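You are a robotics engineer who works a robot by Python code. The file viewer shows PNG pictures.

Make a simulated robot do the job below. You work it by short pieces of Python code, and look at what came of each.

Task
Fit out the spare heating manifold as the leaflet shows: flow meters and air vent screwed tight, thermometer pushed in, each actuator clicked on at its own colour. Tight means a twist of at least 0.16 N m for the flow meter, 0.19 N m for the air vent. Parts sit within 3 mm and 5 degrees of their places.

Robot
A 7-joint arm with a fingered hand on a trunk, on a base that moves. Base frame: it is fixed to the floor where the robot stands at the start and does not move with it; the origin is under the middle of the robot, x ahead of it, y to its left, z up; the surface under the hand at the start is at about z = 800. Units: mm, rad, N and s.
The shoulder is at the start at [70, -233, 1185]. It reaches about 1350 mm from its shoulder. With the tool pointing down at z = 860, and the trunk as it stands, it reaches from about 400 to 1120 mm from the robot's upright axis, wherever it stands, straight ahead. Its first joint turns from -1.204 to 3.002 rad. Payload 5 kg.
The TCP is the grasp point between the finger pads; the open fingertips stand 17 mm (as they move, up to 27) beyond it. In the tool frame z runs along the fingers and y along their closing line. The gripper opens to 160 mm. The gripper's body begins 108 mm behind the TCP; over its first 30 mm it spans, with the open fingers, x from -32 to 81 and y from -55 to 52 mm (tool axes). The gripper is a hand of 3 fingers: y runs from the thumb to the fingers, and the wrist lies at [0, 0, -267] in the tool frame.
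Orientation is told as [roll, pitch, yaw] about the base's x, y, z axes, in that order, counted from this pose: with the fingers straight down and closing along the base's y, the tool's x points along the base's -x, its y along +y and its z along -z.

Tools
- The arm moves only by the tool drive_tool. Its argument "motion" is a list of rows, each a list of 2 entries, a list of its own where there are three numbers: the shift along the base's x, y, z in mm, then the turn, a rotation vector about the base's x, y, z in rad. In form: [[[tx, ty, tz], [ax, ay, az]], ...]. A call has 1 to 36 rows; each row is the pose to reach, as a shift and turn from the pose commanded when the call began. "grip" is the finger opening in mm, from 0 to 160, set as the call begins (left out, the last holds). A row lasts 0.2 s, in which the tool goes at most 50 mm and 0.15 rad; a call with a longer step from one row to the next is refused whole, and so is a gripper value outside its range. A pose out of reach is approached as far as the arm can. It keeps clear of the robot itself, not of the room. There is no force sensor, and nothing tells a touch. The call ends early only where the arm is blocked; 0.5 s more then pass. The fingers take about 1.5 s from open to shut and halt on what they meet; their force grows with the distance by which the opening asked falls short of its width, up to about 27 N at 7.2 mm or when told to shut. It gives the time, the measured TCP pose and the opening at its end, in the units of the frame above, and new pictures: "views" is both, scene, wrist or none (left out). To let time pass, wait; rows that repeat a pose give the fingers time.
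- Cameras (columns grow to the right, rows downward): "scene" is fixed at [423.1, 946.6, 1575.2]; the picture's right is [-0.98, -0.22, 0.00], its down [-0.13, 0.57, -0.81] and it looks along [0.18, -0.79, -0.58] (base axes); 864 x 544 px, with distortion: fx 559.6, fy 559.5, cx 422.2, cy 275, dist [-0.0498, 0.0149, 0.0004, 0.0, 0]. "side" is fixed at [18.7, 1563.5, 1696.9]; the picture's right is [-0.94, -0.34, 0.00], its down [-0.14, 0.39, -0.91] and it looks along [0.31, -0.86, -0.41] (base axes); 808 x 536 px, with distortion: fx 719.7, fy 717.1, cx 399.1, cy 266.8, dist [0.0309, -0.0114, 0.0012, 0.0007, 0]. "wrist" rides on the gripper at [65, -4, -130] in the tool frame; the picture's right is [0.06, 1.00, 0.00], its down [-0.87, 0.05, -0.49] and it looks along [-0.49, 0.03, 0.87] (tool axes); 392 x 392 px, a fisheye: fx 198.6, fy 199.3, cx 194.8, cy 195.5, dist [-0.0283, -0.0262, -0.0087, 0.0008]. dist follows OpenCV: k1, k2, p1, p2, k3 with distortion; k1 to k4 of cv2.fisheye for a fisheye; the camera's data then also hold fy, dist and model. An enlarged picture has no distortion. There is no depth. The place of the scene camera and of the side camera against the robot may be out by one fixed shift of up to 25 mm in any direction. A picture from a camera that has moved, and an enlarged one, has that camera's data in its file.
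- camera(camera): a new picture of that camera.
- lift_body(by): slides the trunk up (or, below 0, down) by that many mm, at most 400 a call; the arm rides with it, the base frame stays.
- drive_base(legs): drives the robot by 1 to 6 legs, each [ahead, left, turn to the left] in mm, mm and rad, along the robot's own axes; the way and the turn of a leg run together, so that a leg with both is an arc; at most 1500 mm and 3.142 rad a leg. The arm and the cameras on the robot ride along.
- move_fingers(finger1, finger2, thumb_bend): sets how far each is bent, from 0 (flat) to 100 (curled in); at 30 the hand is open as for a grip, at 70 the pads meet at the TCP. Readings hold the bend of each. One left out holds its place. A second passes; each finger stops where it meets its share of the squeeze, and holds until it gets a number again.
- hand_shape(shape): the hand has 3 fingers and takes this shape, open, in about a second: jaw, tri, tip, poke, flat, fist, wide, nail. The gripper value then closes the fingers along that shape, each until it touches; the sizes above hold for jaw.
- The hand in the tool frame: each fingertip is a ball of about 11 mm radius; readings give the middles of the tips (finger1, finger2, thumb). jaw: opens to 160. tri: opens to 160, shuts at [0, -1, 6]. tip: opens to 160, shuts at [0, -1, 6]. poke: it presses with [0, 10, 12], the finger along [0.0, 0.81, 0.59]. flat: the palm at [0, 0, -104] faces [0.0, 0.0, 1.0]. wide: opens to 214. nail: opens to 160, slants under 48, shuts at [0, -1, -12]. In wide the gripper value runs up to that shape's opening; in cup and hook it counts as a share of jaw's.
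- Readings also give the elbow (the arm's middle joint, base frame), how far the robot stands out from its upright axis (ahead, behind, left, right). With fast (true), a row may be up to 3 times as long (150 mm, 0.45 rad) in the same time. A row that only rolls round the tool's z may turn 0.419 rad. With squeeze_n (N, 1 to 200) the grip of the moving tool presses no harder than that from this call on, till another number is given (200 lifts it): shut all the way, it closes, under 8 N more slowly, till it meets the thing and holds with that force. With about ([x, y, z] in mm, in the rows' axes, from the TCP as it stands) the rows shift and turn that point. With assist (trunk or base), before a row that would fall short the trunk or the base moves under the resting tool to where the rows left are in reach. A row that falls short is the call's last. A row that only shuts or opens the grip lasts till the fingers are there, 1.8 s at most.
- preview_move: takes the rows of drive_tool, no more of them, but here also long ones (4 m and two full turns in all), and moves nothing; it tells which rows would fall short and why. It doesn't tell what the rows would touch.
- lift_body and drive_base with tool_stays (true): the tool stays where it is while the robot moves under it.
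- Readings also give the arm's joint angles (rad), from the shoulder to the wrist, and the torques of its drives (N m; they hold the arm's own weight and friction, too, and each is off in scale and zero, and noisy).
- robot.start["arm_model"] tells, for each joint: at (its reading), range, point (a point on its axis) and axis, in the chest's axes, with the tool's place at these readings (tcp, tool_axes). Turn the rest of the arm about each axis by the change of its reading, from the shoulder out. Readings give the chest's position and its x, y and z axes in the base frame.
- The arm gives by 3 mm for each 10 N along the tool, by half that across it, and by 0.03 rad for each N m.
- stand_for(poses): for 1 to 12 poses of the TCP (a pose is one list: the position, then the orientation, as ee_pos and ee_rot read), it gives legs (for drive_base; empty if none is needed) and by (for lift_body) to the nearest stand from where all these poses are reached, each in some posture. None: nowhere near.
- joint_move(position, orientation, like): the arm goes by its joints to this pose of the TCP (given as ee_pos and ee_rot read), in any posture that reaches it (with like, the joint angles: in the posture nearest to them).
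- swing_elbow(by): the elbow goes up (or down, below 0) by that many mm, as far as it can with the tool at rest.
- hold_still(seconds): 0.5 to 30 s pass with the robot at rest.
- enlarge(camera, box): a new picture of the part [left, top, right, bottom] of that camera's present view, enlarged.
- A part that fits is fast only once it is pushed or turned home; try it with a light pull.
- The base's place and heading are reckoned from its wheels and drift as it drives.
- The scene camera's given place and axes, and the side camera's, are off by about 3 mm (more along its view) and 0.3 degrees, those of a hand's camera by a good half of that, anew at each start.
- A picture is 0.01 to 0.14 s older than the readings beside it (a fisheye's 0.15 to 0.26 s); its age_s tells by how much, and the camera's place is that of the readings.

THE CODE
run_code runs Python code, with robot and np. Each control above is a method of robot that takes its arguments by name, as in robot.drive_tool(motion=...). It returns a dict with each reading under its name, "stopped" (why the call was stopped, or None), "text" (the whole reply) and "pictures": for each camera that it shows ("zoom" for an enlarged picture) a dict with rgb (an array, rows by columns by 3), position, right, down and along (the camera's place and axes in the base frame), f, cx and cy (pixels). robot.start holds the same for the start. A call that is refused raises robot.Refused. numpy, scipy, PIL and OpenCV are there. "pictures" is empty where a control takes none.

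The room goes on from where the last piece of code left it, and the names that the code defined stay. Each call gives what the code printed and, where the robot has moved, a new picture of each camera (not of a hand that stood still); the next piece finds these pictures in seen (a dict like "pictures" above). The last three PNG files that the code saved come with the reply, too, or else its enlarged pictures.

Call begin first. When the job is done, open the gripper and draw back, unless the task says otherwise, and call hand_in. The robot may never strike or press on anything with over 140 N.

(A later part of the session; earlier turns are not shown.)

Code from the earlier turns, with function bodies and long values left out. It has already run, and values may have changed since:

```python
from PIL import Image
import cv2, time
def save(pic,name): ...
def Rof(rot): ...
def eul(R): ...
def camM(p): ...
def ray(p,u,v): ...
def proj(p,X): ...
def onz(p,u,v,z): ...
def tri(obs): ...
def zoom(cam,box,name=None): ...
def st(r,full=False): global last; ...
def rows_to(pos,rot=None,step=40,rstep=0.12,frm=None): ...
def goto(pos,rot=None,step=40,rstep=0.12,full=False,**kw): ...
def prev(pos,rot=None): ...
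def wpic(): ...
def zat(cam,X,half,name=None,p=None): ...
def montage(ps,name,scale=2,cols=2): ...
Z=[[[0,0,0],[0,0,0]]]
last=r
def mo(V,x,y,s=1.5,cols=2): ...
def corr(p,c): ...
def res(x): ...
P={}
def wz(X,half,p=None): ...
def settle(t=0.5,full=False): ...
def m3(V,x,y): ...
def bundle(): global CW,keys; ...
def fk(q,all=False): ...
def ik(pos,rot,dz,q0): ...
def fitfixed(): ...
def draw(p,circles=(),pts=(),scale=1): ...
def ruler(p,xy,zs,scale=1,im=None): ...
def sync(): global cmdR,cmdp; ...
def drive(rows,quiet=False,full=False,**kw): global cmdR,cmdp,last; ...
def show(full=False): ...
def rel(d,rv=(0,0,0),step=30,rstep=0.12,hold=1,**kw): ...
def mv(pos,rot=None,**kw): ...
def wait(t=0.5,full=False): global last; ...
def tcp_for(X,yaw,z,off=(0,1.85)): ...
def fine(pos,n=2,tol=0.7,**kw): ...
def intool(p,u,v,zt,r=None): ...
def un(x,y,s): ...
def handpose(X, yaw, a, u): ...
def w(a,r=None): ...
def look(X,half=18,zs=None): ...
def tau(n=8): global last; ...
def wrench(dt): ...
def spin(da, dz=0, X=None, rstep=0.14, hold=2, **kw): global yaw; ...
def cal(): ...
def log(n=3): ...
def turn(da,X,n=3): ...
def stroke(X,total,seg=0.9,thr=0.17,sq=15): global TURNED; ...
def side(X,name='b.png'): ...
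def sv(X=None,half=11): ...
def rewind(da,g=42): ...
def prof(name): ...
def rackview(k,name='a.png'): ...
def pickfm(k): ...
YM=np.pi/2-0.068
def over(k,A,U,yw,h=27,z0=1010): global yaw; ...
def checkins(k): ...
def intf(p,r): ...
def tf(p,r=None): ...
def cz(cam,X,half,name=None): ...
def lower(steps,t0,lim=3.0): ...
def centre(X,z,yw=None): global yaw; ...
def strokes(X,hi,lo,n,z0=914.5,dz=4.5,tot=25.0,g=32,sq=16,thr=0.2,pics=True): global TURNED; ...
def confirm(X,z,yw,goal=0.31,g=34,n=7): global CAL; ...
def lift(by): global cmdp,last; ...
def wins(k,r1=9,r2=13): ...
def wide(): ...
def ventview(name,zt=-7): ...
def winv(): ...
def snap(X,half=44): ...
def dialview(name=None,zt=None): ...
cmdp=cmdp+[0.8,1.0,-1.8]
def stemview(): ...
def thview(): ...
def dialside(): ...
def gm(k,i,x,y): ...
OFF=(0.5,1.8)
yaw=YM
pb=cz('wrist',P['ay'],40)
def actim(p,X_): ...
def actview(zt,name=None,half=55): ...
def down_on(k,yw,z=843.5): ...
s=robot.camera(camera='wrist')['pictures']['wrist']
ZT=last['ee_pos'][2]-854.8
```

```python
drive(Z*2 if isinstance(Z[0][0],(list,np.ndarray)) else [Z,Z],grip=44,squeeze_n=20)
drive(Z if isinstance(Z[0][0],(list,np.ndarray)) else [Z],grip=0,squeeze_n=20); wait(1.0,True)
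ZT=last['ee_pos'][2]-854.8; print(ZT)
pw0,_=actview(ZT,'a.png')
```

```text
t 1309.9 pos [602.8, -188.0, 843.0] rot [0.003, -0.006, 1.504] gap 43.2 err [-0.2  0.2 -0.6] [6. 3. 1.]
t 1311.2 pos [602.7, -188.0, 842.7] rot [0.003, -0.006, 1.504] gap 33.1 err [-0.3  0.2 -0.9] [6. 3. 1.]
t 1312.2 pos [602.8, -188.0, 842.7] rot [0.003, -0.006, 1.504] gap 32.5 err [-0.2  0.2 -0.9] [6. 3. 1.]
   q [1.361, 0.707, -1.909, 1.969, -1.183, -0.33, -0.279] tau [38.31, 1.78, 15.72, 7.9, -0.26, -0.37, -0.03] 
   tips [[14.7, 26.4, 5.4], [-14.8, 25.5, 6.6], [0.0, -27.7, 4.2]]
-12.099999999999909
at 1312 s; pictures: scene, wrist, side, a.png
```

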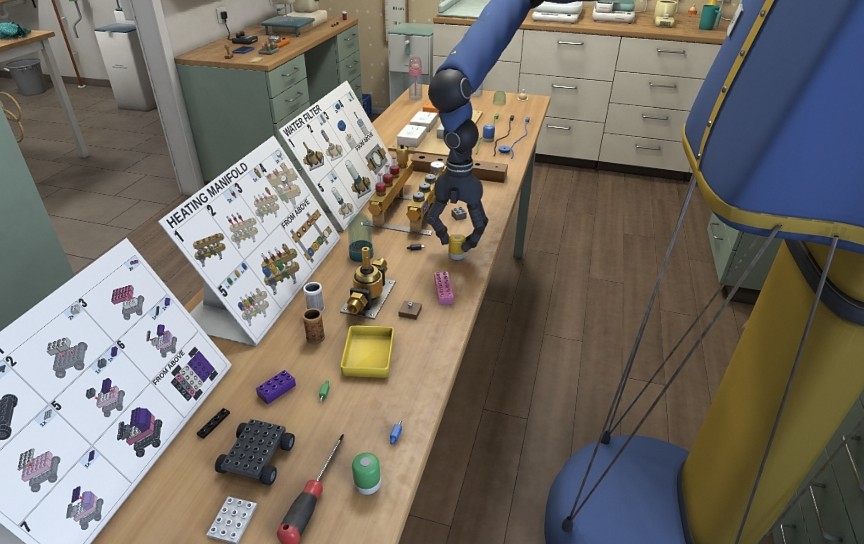

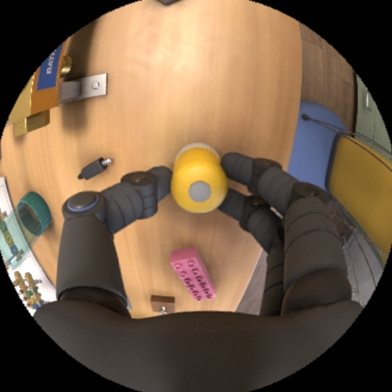

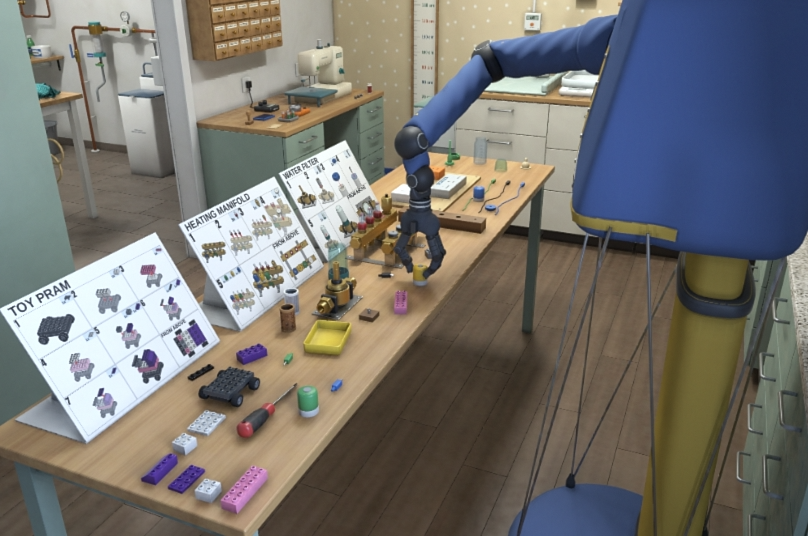

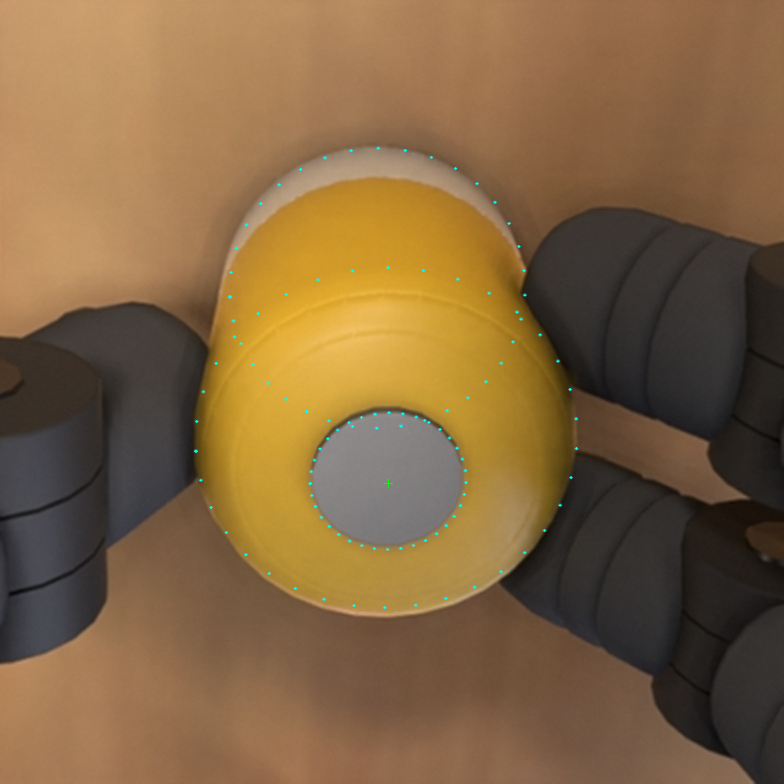

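```python
rel([0,0,24],step=8,quiet=True); rel([0,0,70],step=20,quiet=True); wait(1.0,True)
pw1,_=actview(ZT,'a.png')
X=w([*OFF,ZT+27])
def actfix(cam,name,half=45):
    p=cz(cam,w([*OFF,ZT+27]),half)
    Image.fromarray(draw(p,[(w([*OFF,ZT]),8),(w([*OFF,ZT+7.5]),20.5),(w([*OFF,ZT+54.5]),20.5)],scale=1.5)).save(name); return p
ps=actfix('scene','b.png'); ps2=actfix('side','c.png')
```

```text
t 1315.7 pos [601.4, -189.0, 938.1] rot [0.001, -0.005, 1.503] gap 32.0 err [-1.6 -0.8  0.5] [5. 1. 0.]
   q [1.527, 0.724, -1.922, 2.087, -1.251, -0.215, -0.169] tau [38.62, -0.77, 15.84, 5.42, -0.23, -0.37, 0.03] 
   tips [[14.7, 26.4, 5.4], [-14.8, 25.5, 6.6], [0.5, -27.9, 4.9]]
at 1316 s; pictures: scene, wrist, side, a.png, b.png, c.png
```

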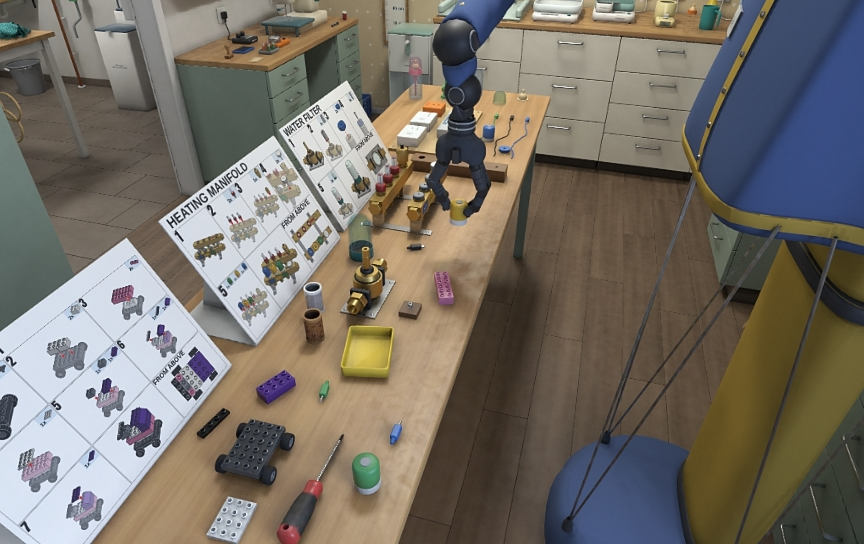

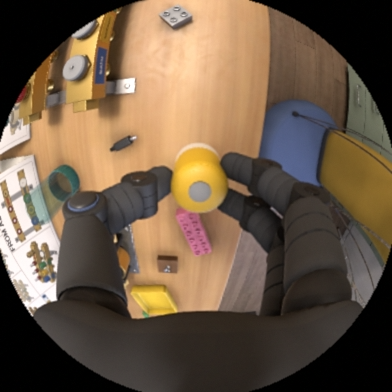

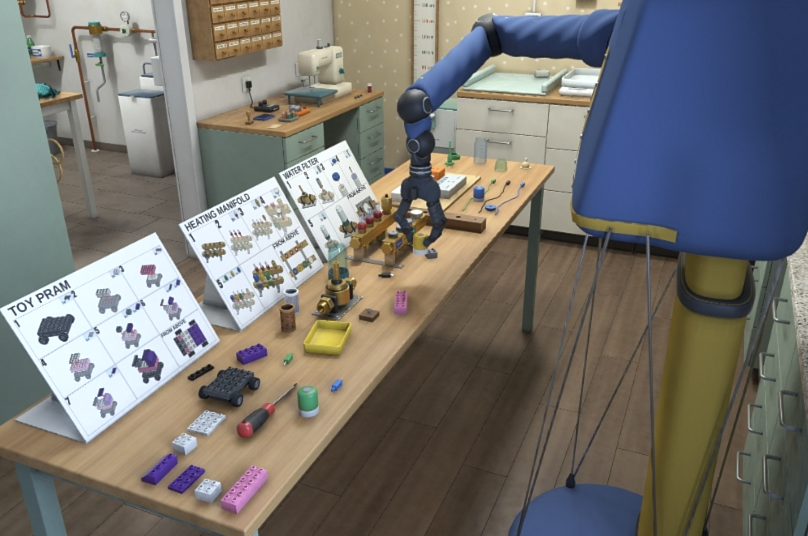

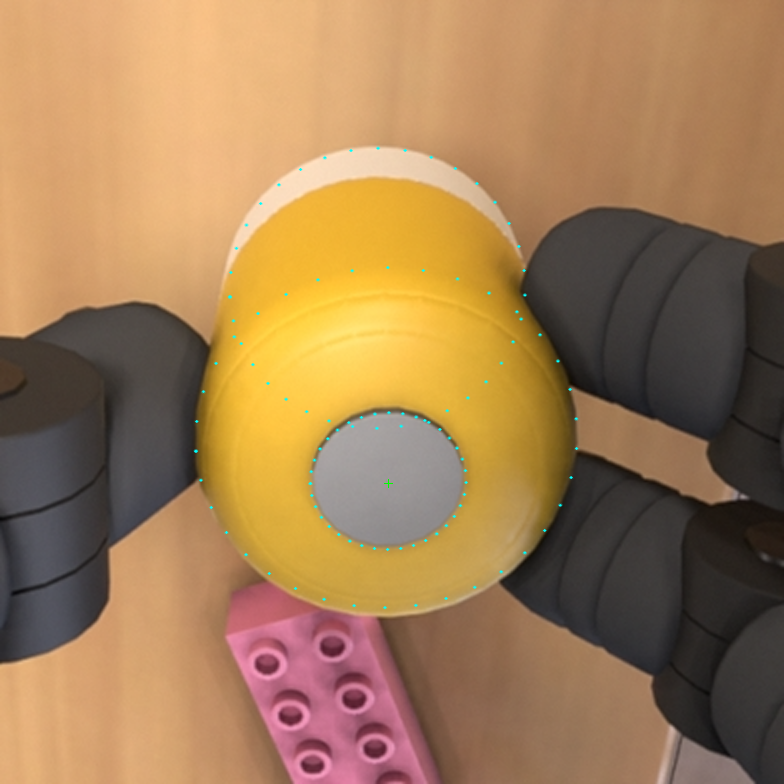

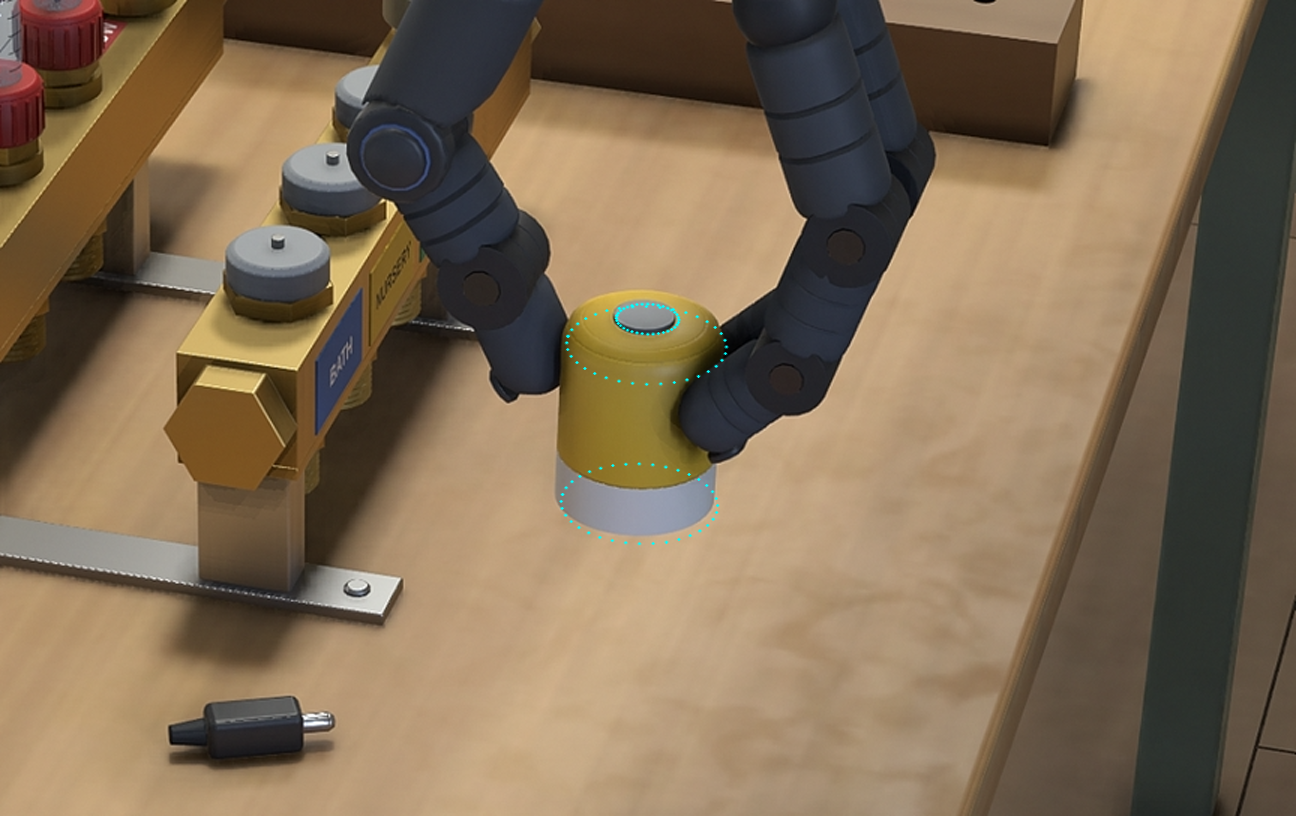

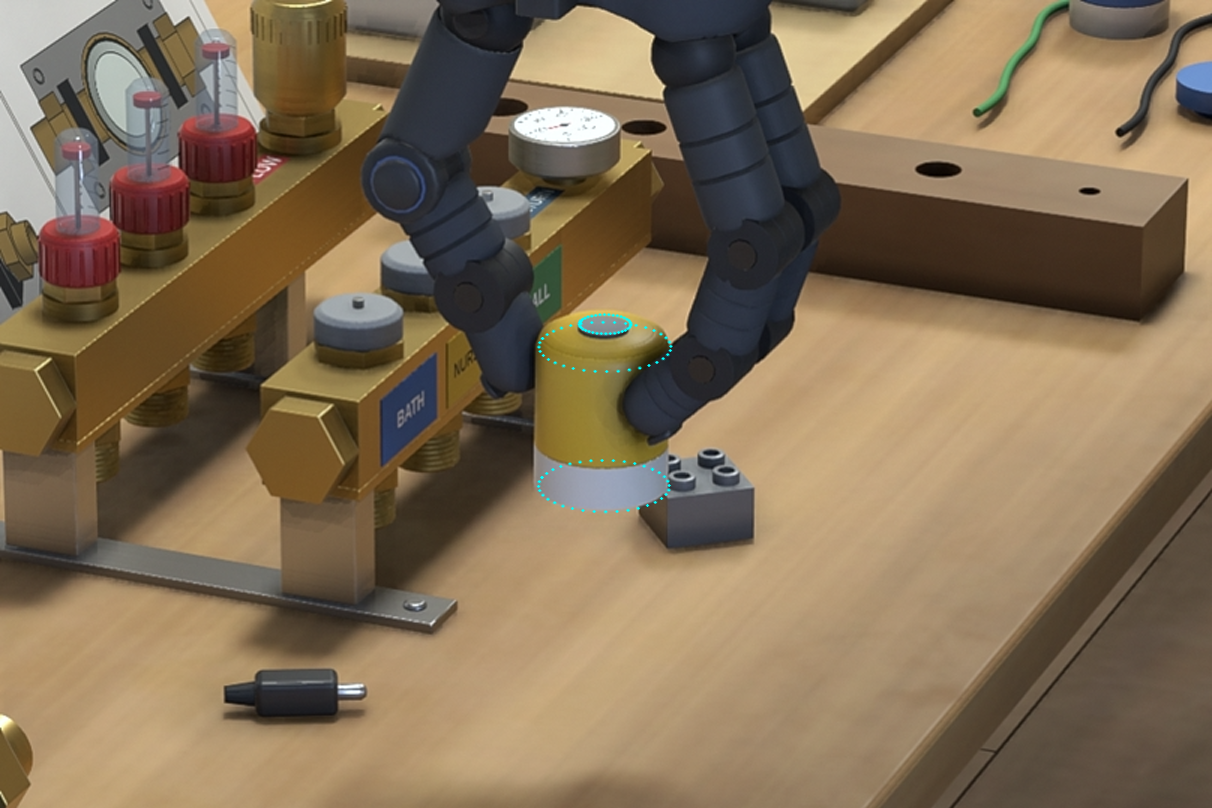

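```python
A=np.array([0.5,1.5,ZT+54.5]); U=np.array([0,0,1.])
T,E=handpose(P['cy']+[0,0,25],YM,A,U); print(T,E)
tx=Rof(E)@[1,0,0]
mv([cmdp[0],cmdp[1],1005],step=20,quiet=True)
V=T-45*tx
mv([V[0],V[1],1005],E,step=25,quiet=True); mv(V,step=12,quiet=True); wait(1.2,True)
def capview(k,name='a.png',half=30):
    pa=cz('wrist',P[k],half)
    c=P[k].copy(); 
    Image.fromarray(draw(pa,[(c,2),([c[0],c[1],898],15),([c[0],c[1],889],15)],[c],scale=2.2)).save(name); return pa
pa=capview('cy')
```

```text
[ 721.55 -355.1   968.32] [0.  0.  1.5]
t 1321.6 pos [725.7, -312.0, 971.2] rot [-0.002, -0.002, 1.504] gap 32.0 err [ 1.1 -1.8  2.9] [ 2. -2.  1.]
   q [1.639, 0.826, -1.983, 1.826, -1.208, -0.052, -0.52] tau [41.31, -1.83, 17.46, 1.19, -0.25, -0.42, 0.1] 
   tips [[14.7, 26.4, 5.4], [-14.8, 25.5, 6.6], [0.5, -27.9, 4.9]]
at 1322 s; pictures: scene, wrist, side, a.png
```

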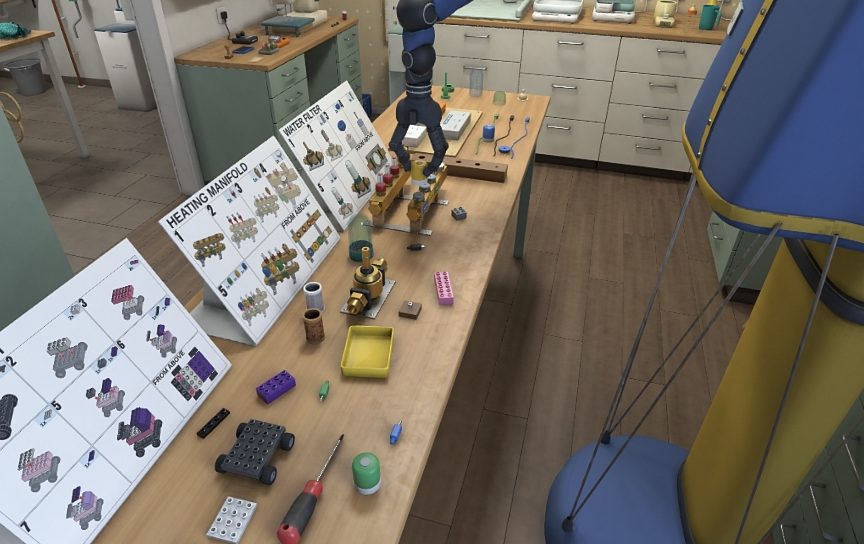

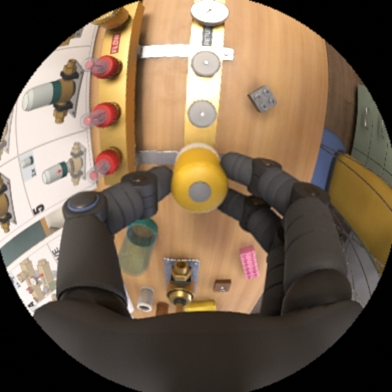

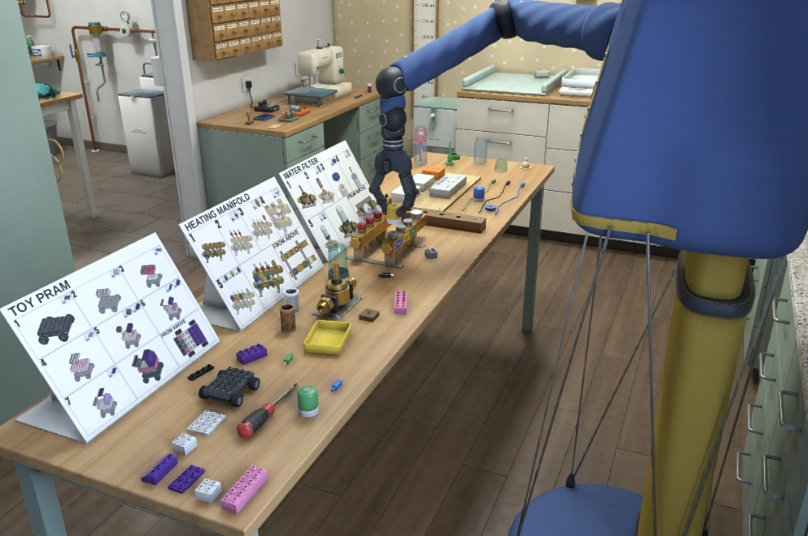

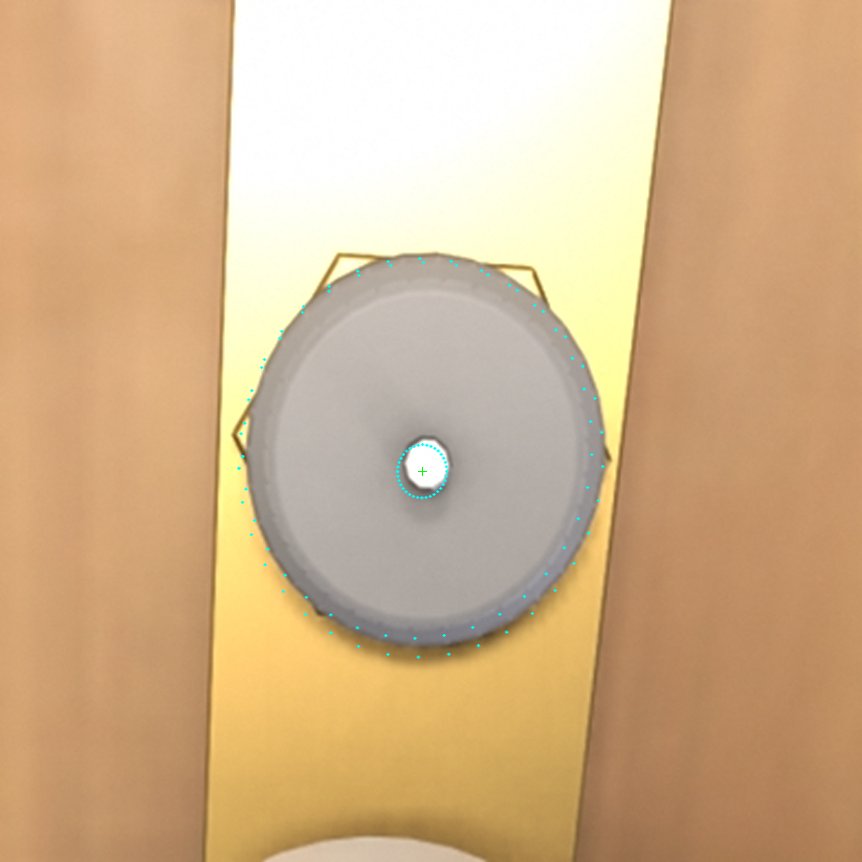

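```python
c=onz(pa,*un(427.5,463,2.2),901); print(c); P['cy']=np.array([c[0],c[1],901.])
T,E=handpose(P['cy']+[0,0,18],YM,A,U)
mv([T[0],T[1],cmdp[2]],step=12,quiet=True); wait(0.6); 
rel([0,0,T[2]-last['ee_pos'][2]],step=5,hold=2,quiet=True)
fine(T); wait(0.8,True); print('bottom',w(A))
def actchk(k,half=35):
    out=[]
    for cam,nm in (('scene','b.png'),('side','c.png')):
        p=cz(cam,P[k]+[0,0,10],half); c=P[k]
        im=draw(p,[([c[0],c[1],898],15),(w([*A[:2],ZT]),8),(w(A),20.5)],[c],scale=1.4)
        Image.fromarray(im).save(nm); out.append(p)
    return out
_=actchk('cy'); _=actview(ZT,'a.png')
```

```text
[ 719.56 -356.1   901.  ]
t 1323.6 pos [721.3, -356.0, 969.4] rot [-0.002, 0.0, 1.504] gap 32.0 err [ 0.2 -0.3  1.1] [-0. -2.  1.]
t 1325.2 pos [721.3, -355.6, 961.4] rot [-0.002, 0.0, 1.504] gap 32.0 err [0.2 0.1 1.1] [-0. -2.  1.]
   q [1.667, 0.885, -2.019, 1.826, -1.19, -0.04, -0.585] tau [40.17, -2.58, 18.17, 0.97, -0.07, -0.5, 0.1] 
   tips [[14.7, 26.4, 5.4], [-14.8, 25.5, 6.6], [0.5, -27.9, 4.9]]
bottom [ 719.85 -356.    919.  ]
at 1325 s; pictures: scene, wrist, side, b.png, c.png, a.png
```

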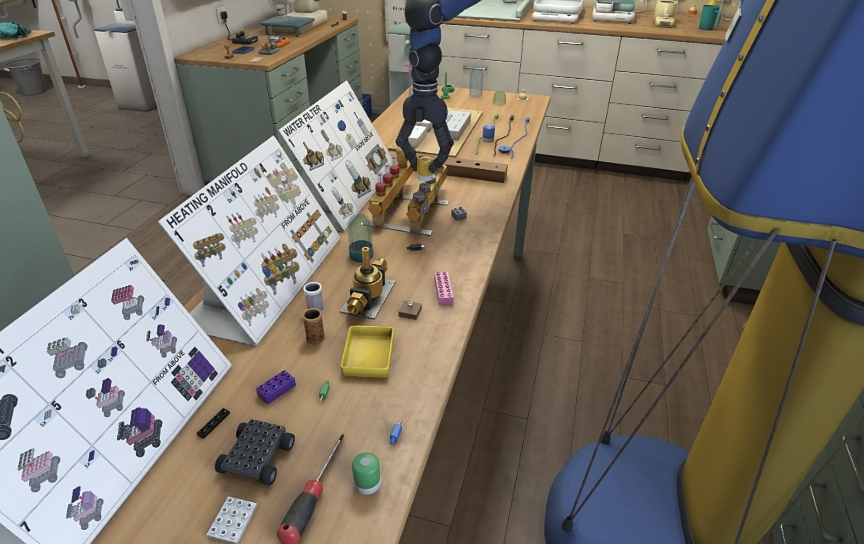

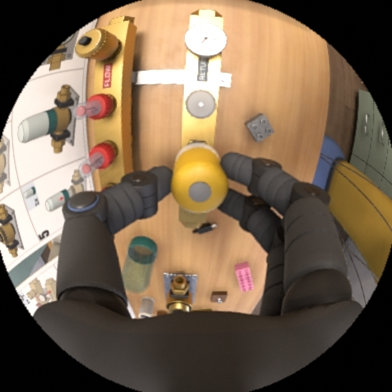

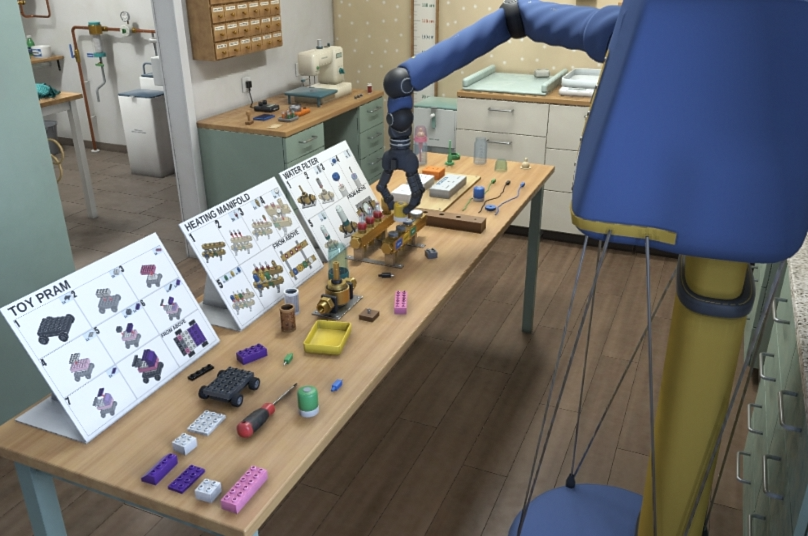

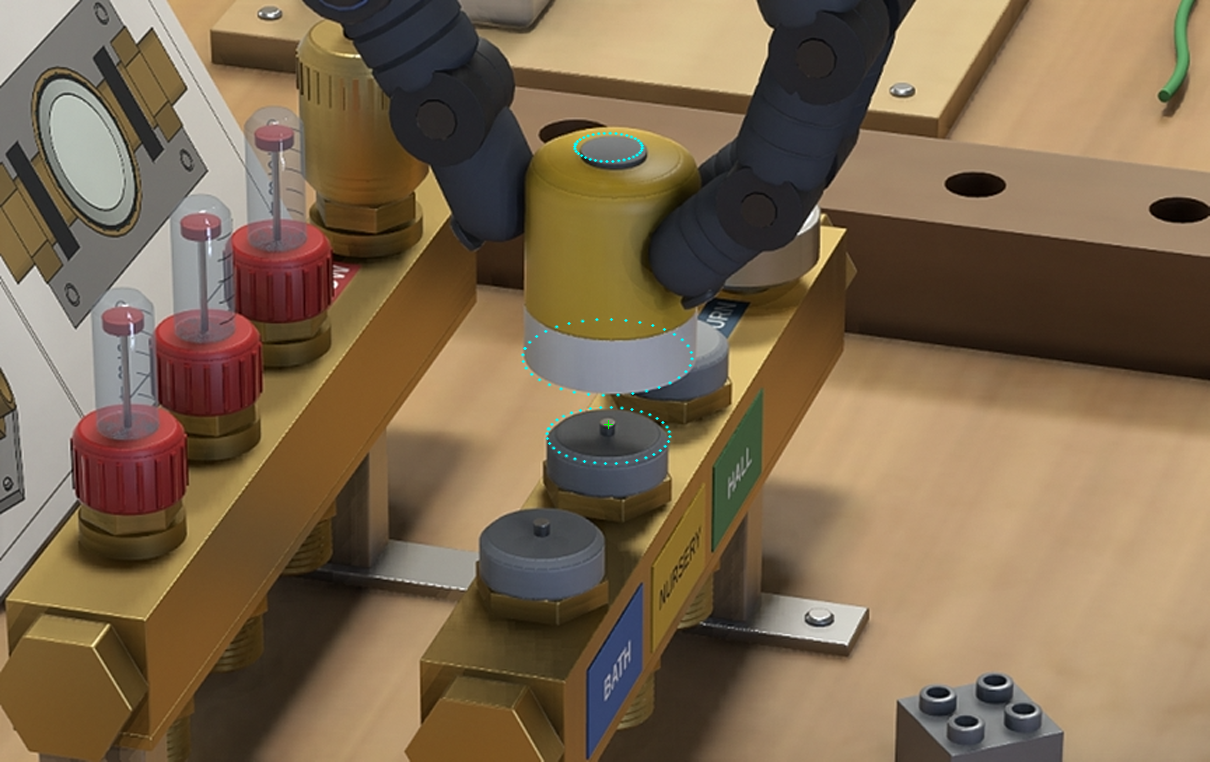

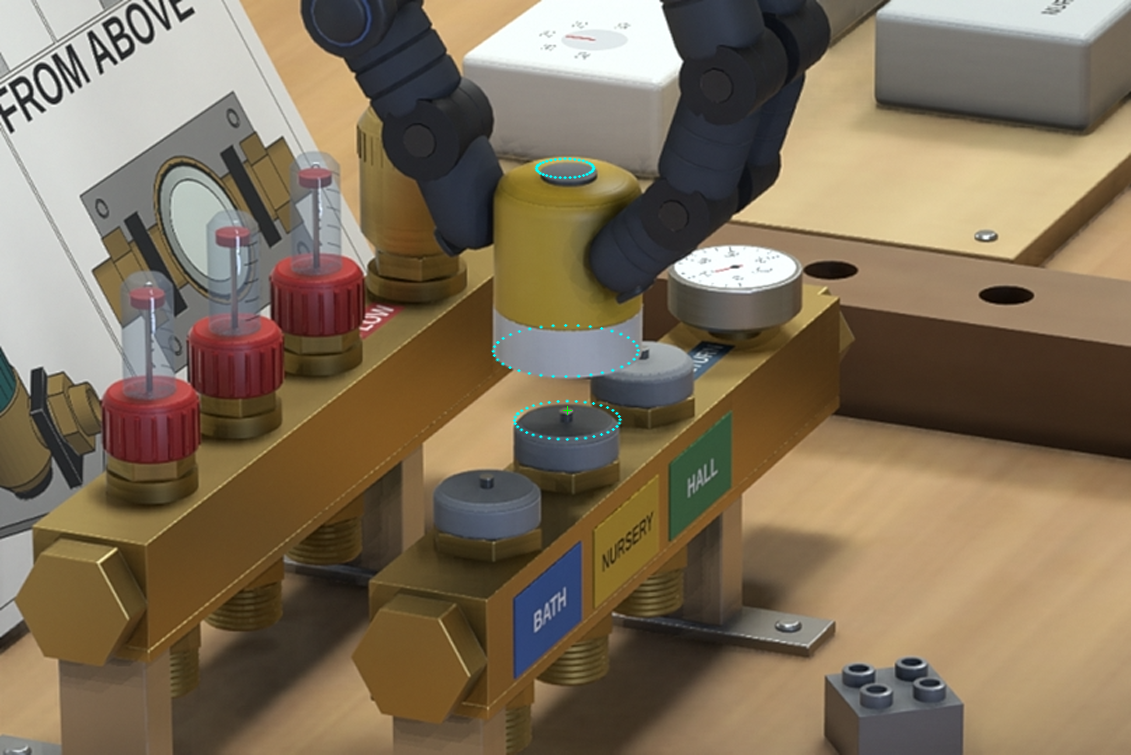

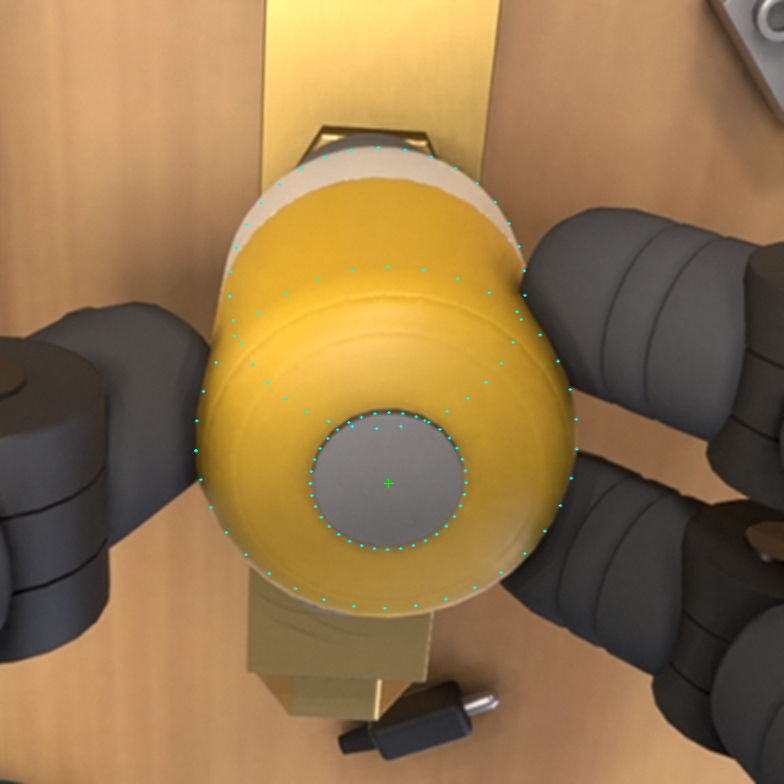

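```python
rel([0.4,0,-12],step=4,hold=3,quiet=True); wait(0.8); print(w(A))
t0=tau(6)
def lower2(steps,t0,lim):
    for s in steps:
        rel([0,0,-s],step=4,hold=3,quiet=True); t=tau(3); F=wrench(t-t0); print('bottom',w(A).round(1),'cmd z %.1f'%cmdp[2],'ee z',last['ee_pos'][2],'rot',last['ee_rot'],'F',F.round(1),'gap',last['finger_gap'])
        if F[2]>lim: break
lower2([3,3,3,2,2,2,2,2,2],t0,4.5)
_=actchk('cy'); _=actview(ZT,'a.png')
```

```text
t 1327.5 pos [721.4, -356.4, 949.2] rot [-0.002, -0.002, 1.504] gap 32.0 err [-0.1 -0.7  0.9] [ 2. -2.  1.]
[ 719.96 -356.72  906.8 ]
bottom [ 718.8 -355.3  903.4] cmd z 945.3 ee z 945.8 rot [-0.002, 0.0, 1.504] F [ 0.2 -0.1 -1.1] gap 32.0
bottom [ 719.1 -355.   901.1] cmd z 942.3 ee z 943.5 rot [-0.002, 0.0, 1.504] F [ 0.2 -0.  -0.2] gap 32.0
bottom [ 719.8 -355.5  897.3] cmd z 939.3 ee z 939.7 rot [-0.002, 0.0, 1.504] F [ 0.4 -0.1 -0.7] gap 32.0
bottom [ 719.2 -355.8  896.3] cmd z 937.3 ee z 938.7 rot [-0.002, 0.0, 1.504] F [ 0.3  0.1 -1.1] gap 32.0
bottom [ 719.  -357.3  894.5] cmd z 935.3 ee z 936.9 rot [-0.002, 0.0, 1.504] F [ 0.2  0.  -0.1] gap 32.0
bottom [ 719.5 -356.6  892.4] cmd z 933.3 ee z 934.8 rot [-0.002, -0.002, 1.504] F [ 0.2  0.2 -0.2] gap 32.1
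bottom [ 717.7 -356.1  888.8] cmd z 931.3 ee z 931.2 rot [-0.004, 0.0, 1.504] F [ 0.9 -0.6 -1. ] gap 31.7
bottom [ 718.  -356.6  886.9] cmd z 929.3 ee z 929.3 rot [-0.004, -0.002, 1.504] F [1.  0.1 0. ] gap 31.7
bottom [ 719.7 -356.1  887.2] cmd z 927.3 ee z 929.6 rot [-0.001, -0.002, 1.504] F [-1.3 -1.2  6.1] gap 32.4
at 1352 s; pictures: scene, wrist, side, b.png, c.png, a.png
```

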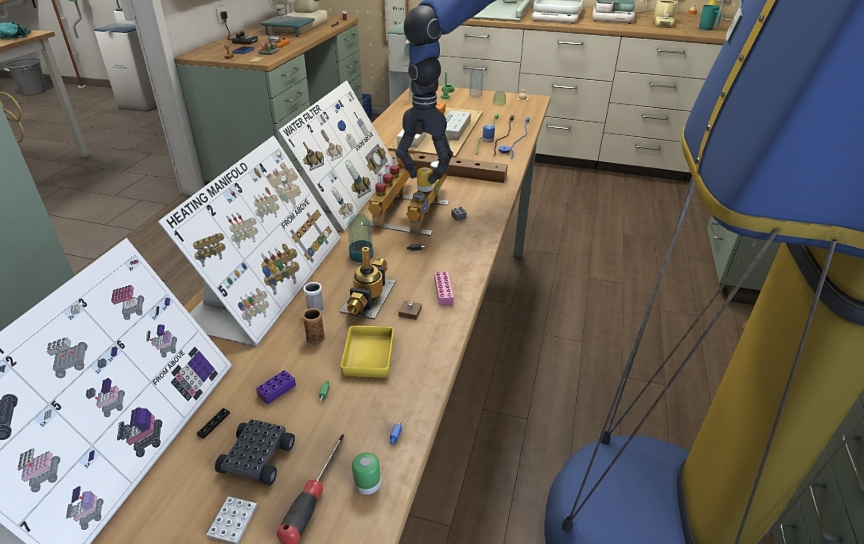

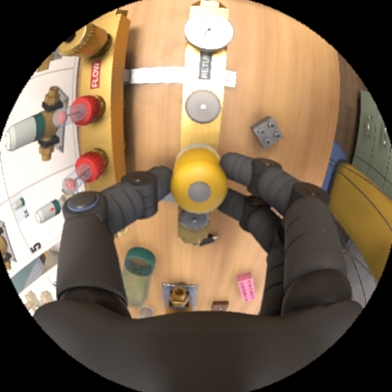

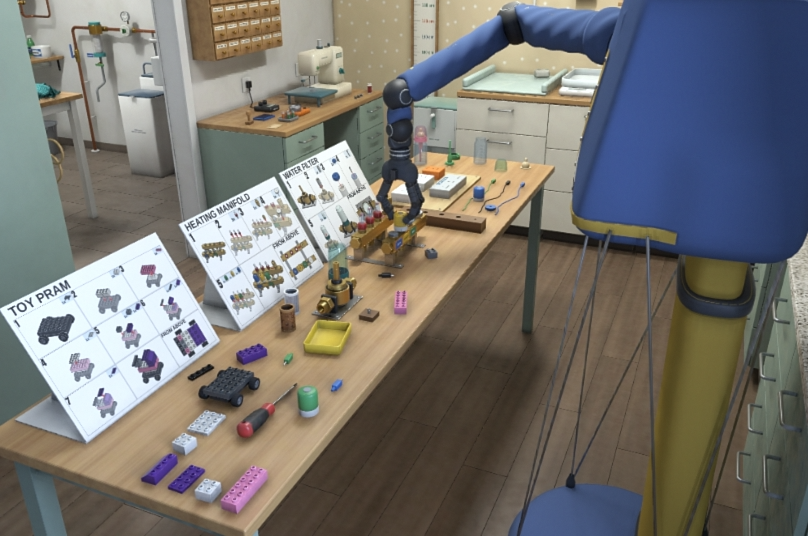

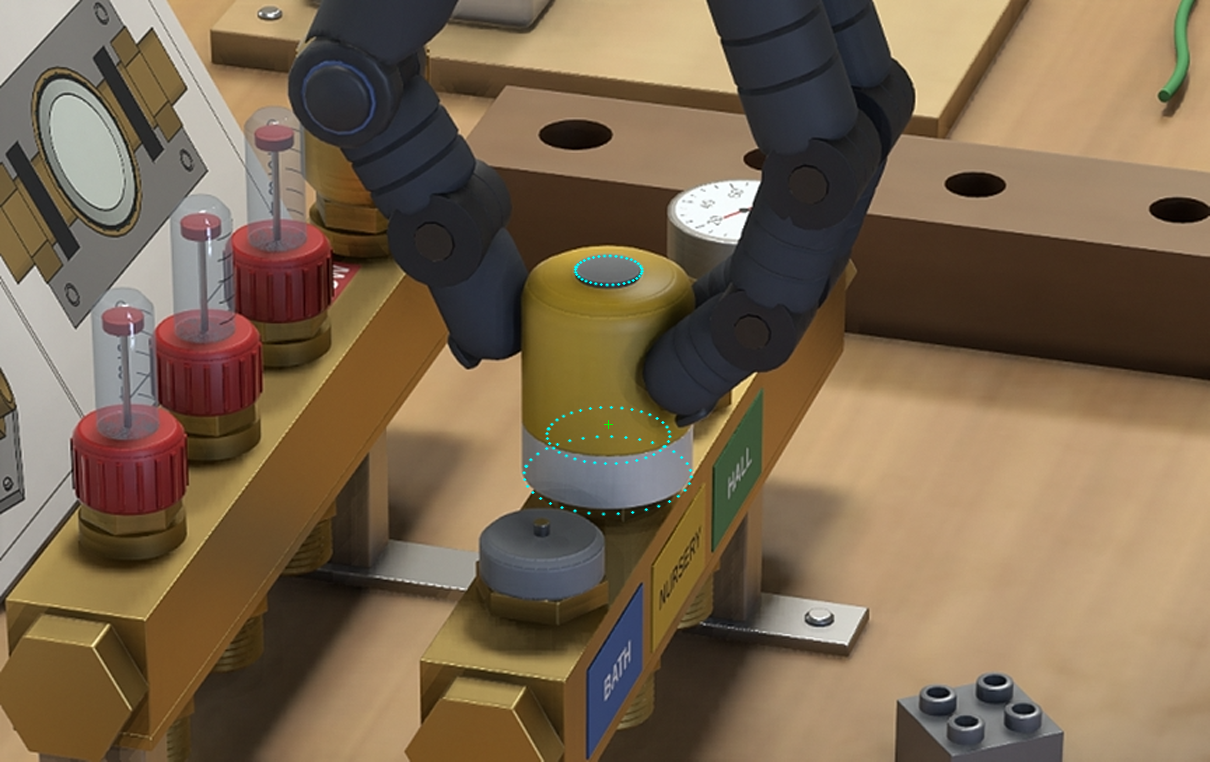

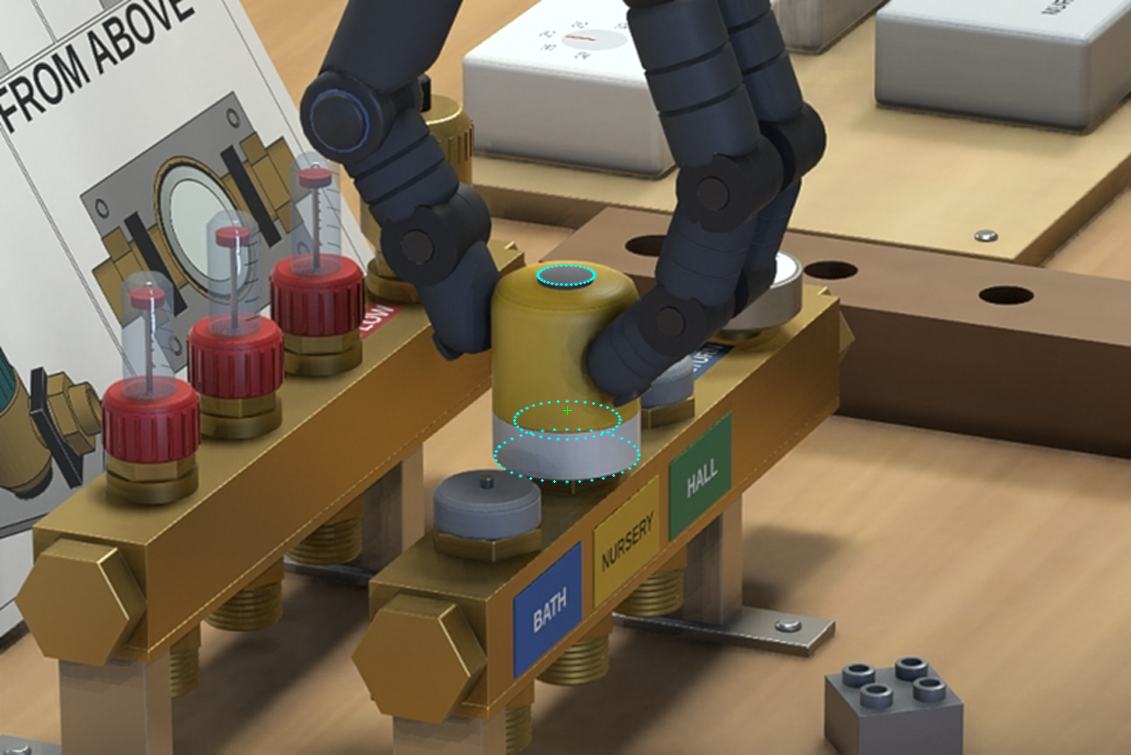

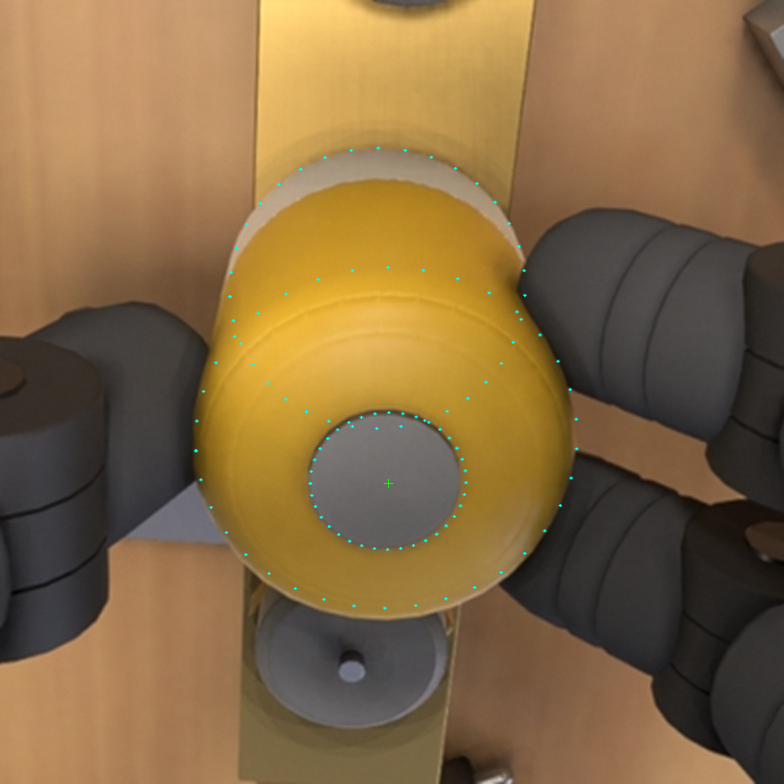

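```python
def ztrack(ref,cur,box):
    # vertical shift (mm, + = up) of the patch between two zooms of a fixed camera
    a=cv2.cvtColor(ref['rgb'],cv2.COLOR_RGB2LAB).astype(np.float32); b=cv2.cvtColor(cur['rgb'],cv2.COLOR_RGB2LAB).astype(np.float32)
    x0,y0,x1,y1=box; m=25
    r=cv2.matchTemplate(b[y0-m:y1+m,x0-m:x1+m],a[y0:y1,x0:x1],cv2.TM_SQDIFF)
    j,i=np.unravel_index(r.argmin(),r.shape)
    def sub(v,k):
        if k<1 or k>len(v)-2: return k
        return k+0.5*(v[k-1]-v[k+1])/(v[k-1]-2*v[k]+v[k+1])
    return sub(r[j],i)-m,sub(r[:,i],j)-m
def topshot(k): return cz('scene',[P[k][0],P[k][1],920],35)
def topbox(p,k,z=941.7):
    u,v=proj(p,[P[k][0],P[k][1],z]); return (int(u-34),int(v-16),int(u+34),int(v+22))
ref=topshot('cy'); bx=topbox(ref,'cy'); ppm=(proj(ref,[*P['cy'][:2],931])-proj(ref,[*P['cy'][:2],941]))[1]/10; print(bx,ppm)
drive([Z,Z] if np.ndim(Z)==2 else Z*2,grip=0,squeeze_n=200)
for s in [2,2,2,2]:
    rel([0,0,-s],step=4,hold=3,quiet=True); t=tau(3); F=wrench(t-t0); cur=topshot('cy'); du,dv=ztrack(ref,cur,bx)
    print('cmd z %.1f'%cmdp[2],last['ee_pos'],'F',F.round(1),'gap',last['finger_gap'],'top du %.2f dz %.2f'%(du/ppm,-dv/ppm))
    if F[2]>22: break
montage([ref,cur],'b.png',scale=1); _=actview(ZT,'a.png')
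```

```text
(400, 200, 468, 238) 2.72211832801471
t 1352.8 pos [721.3, -355.8, 929.5] rot [-0.001, -0.002, 1.504] gap 31.9 err [-0.2 -0.1  2.2] [ 2. -1.  1.]
cmd z 925.3 [721.9, -355.8, 929.7] F [-1.8 -0.3 11.2] gap 32.6 top du -0.00 dz -0.02
cmd z 923.3 [722.0, -355.8, 929.6] F [-2.1 -0.5 13.8] gap 32.9 top du -0.01 dz -0.02
cmd z 921.3 [722.2, -355.8, 929.3] F [-2.7 -1.  17.2] gap 33.4 top du -0.01 dz -0.03
cmd z 919.3 [721.4, -356.4, 929.3] F [-3.5 -1.5 21.1] gap 33.7 top du -0.01 dz -0.03
at 1362 s; pictures: scene, wrist, side, b.png, a.png
```

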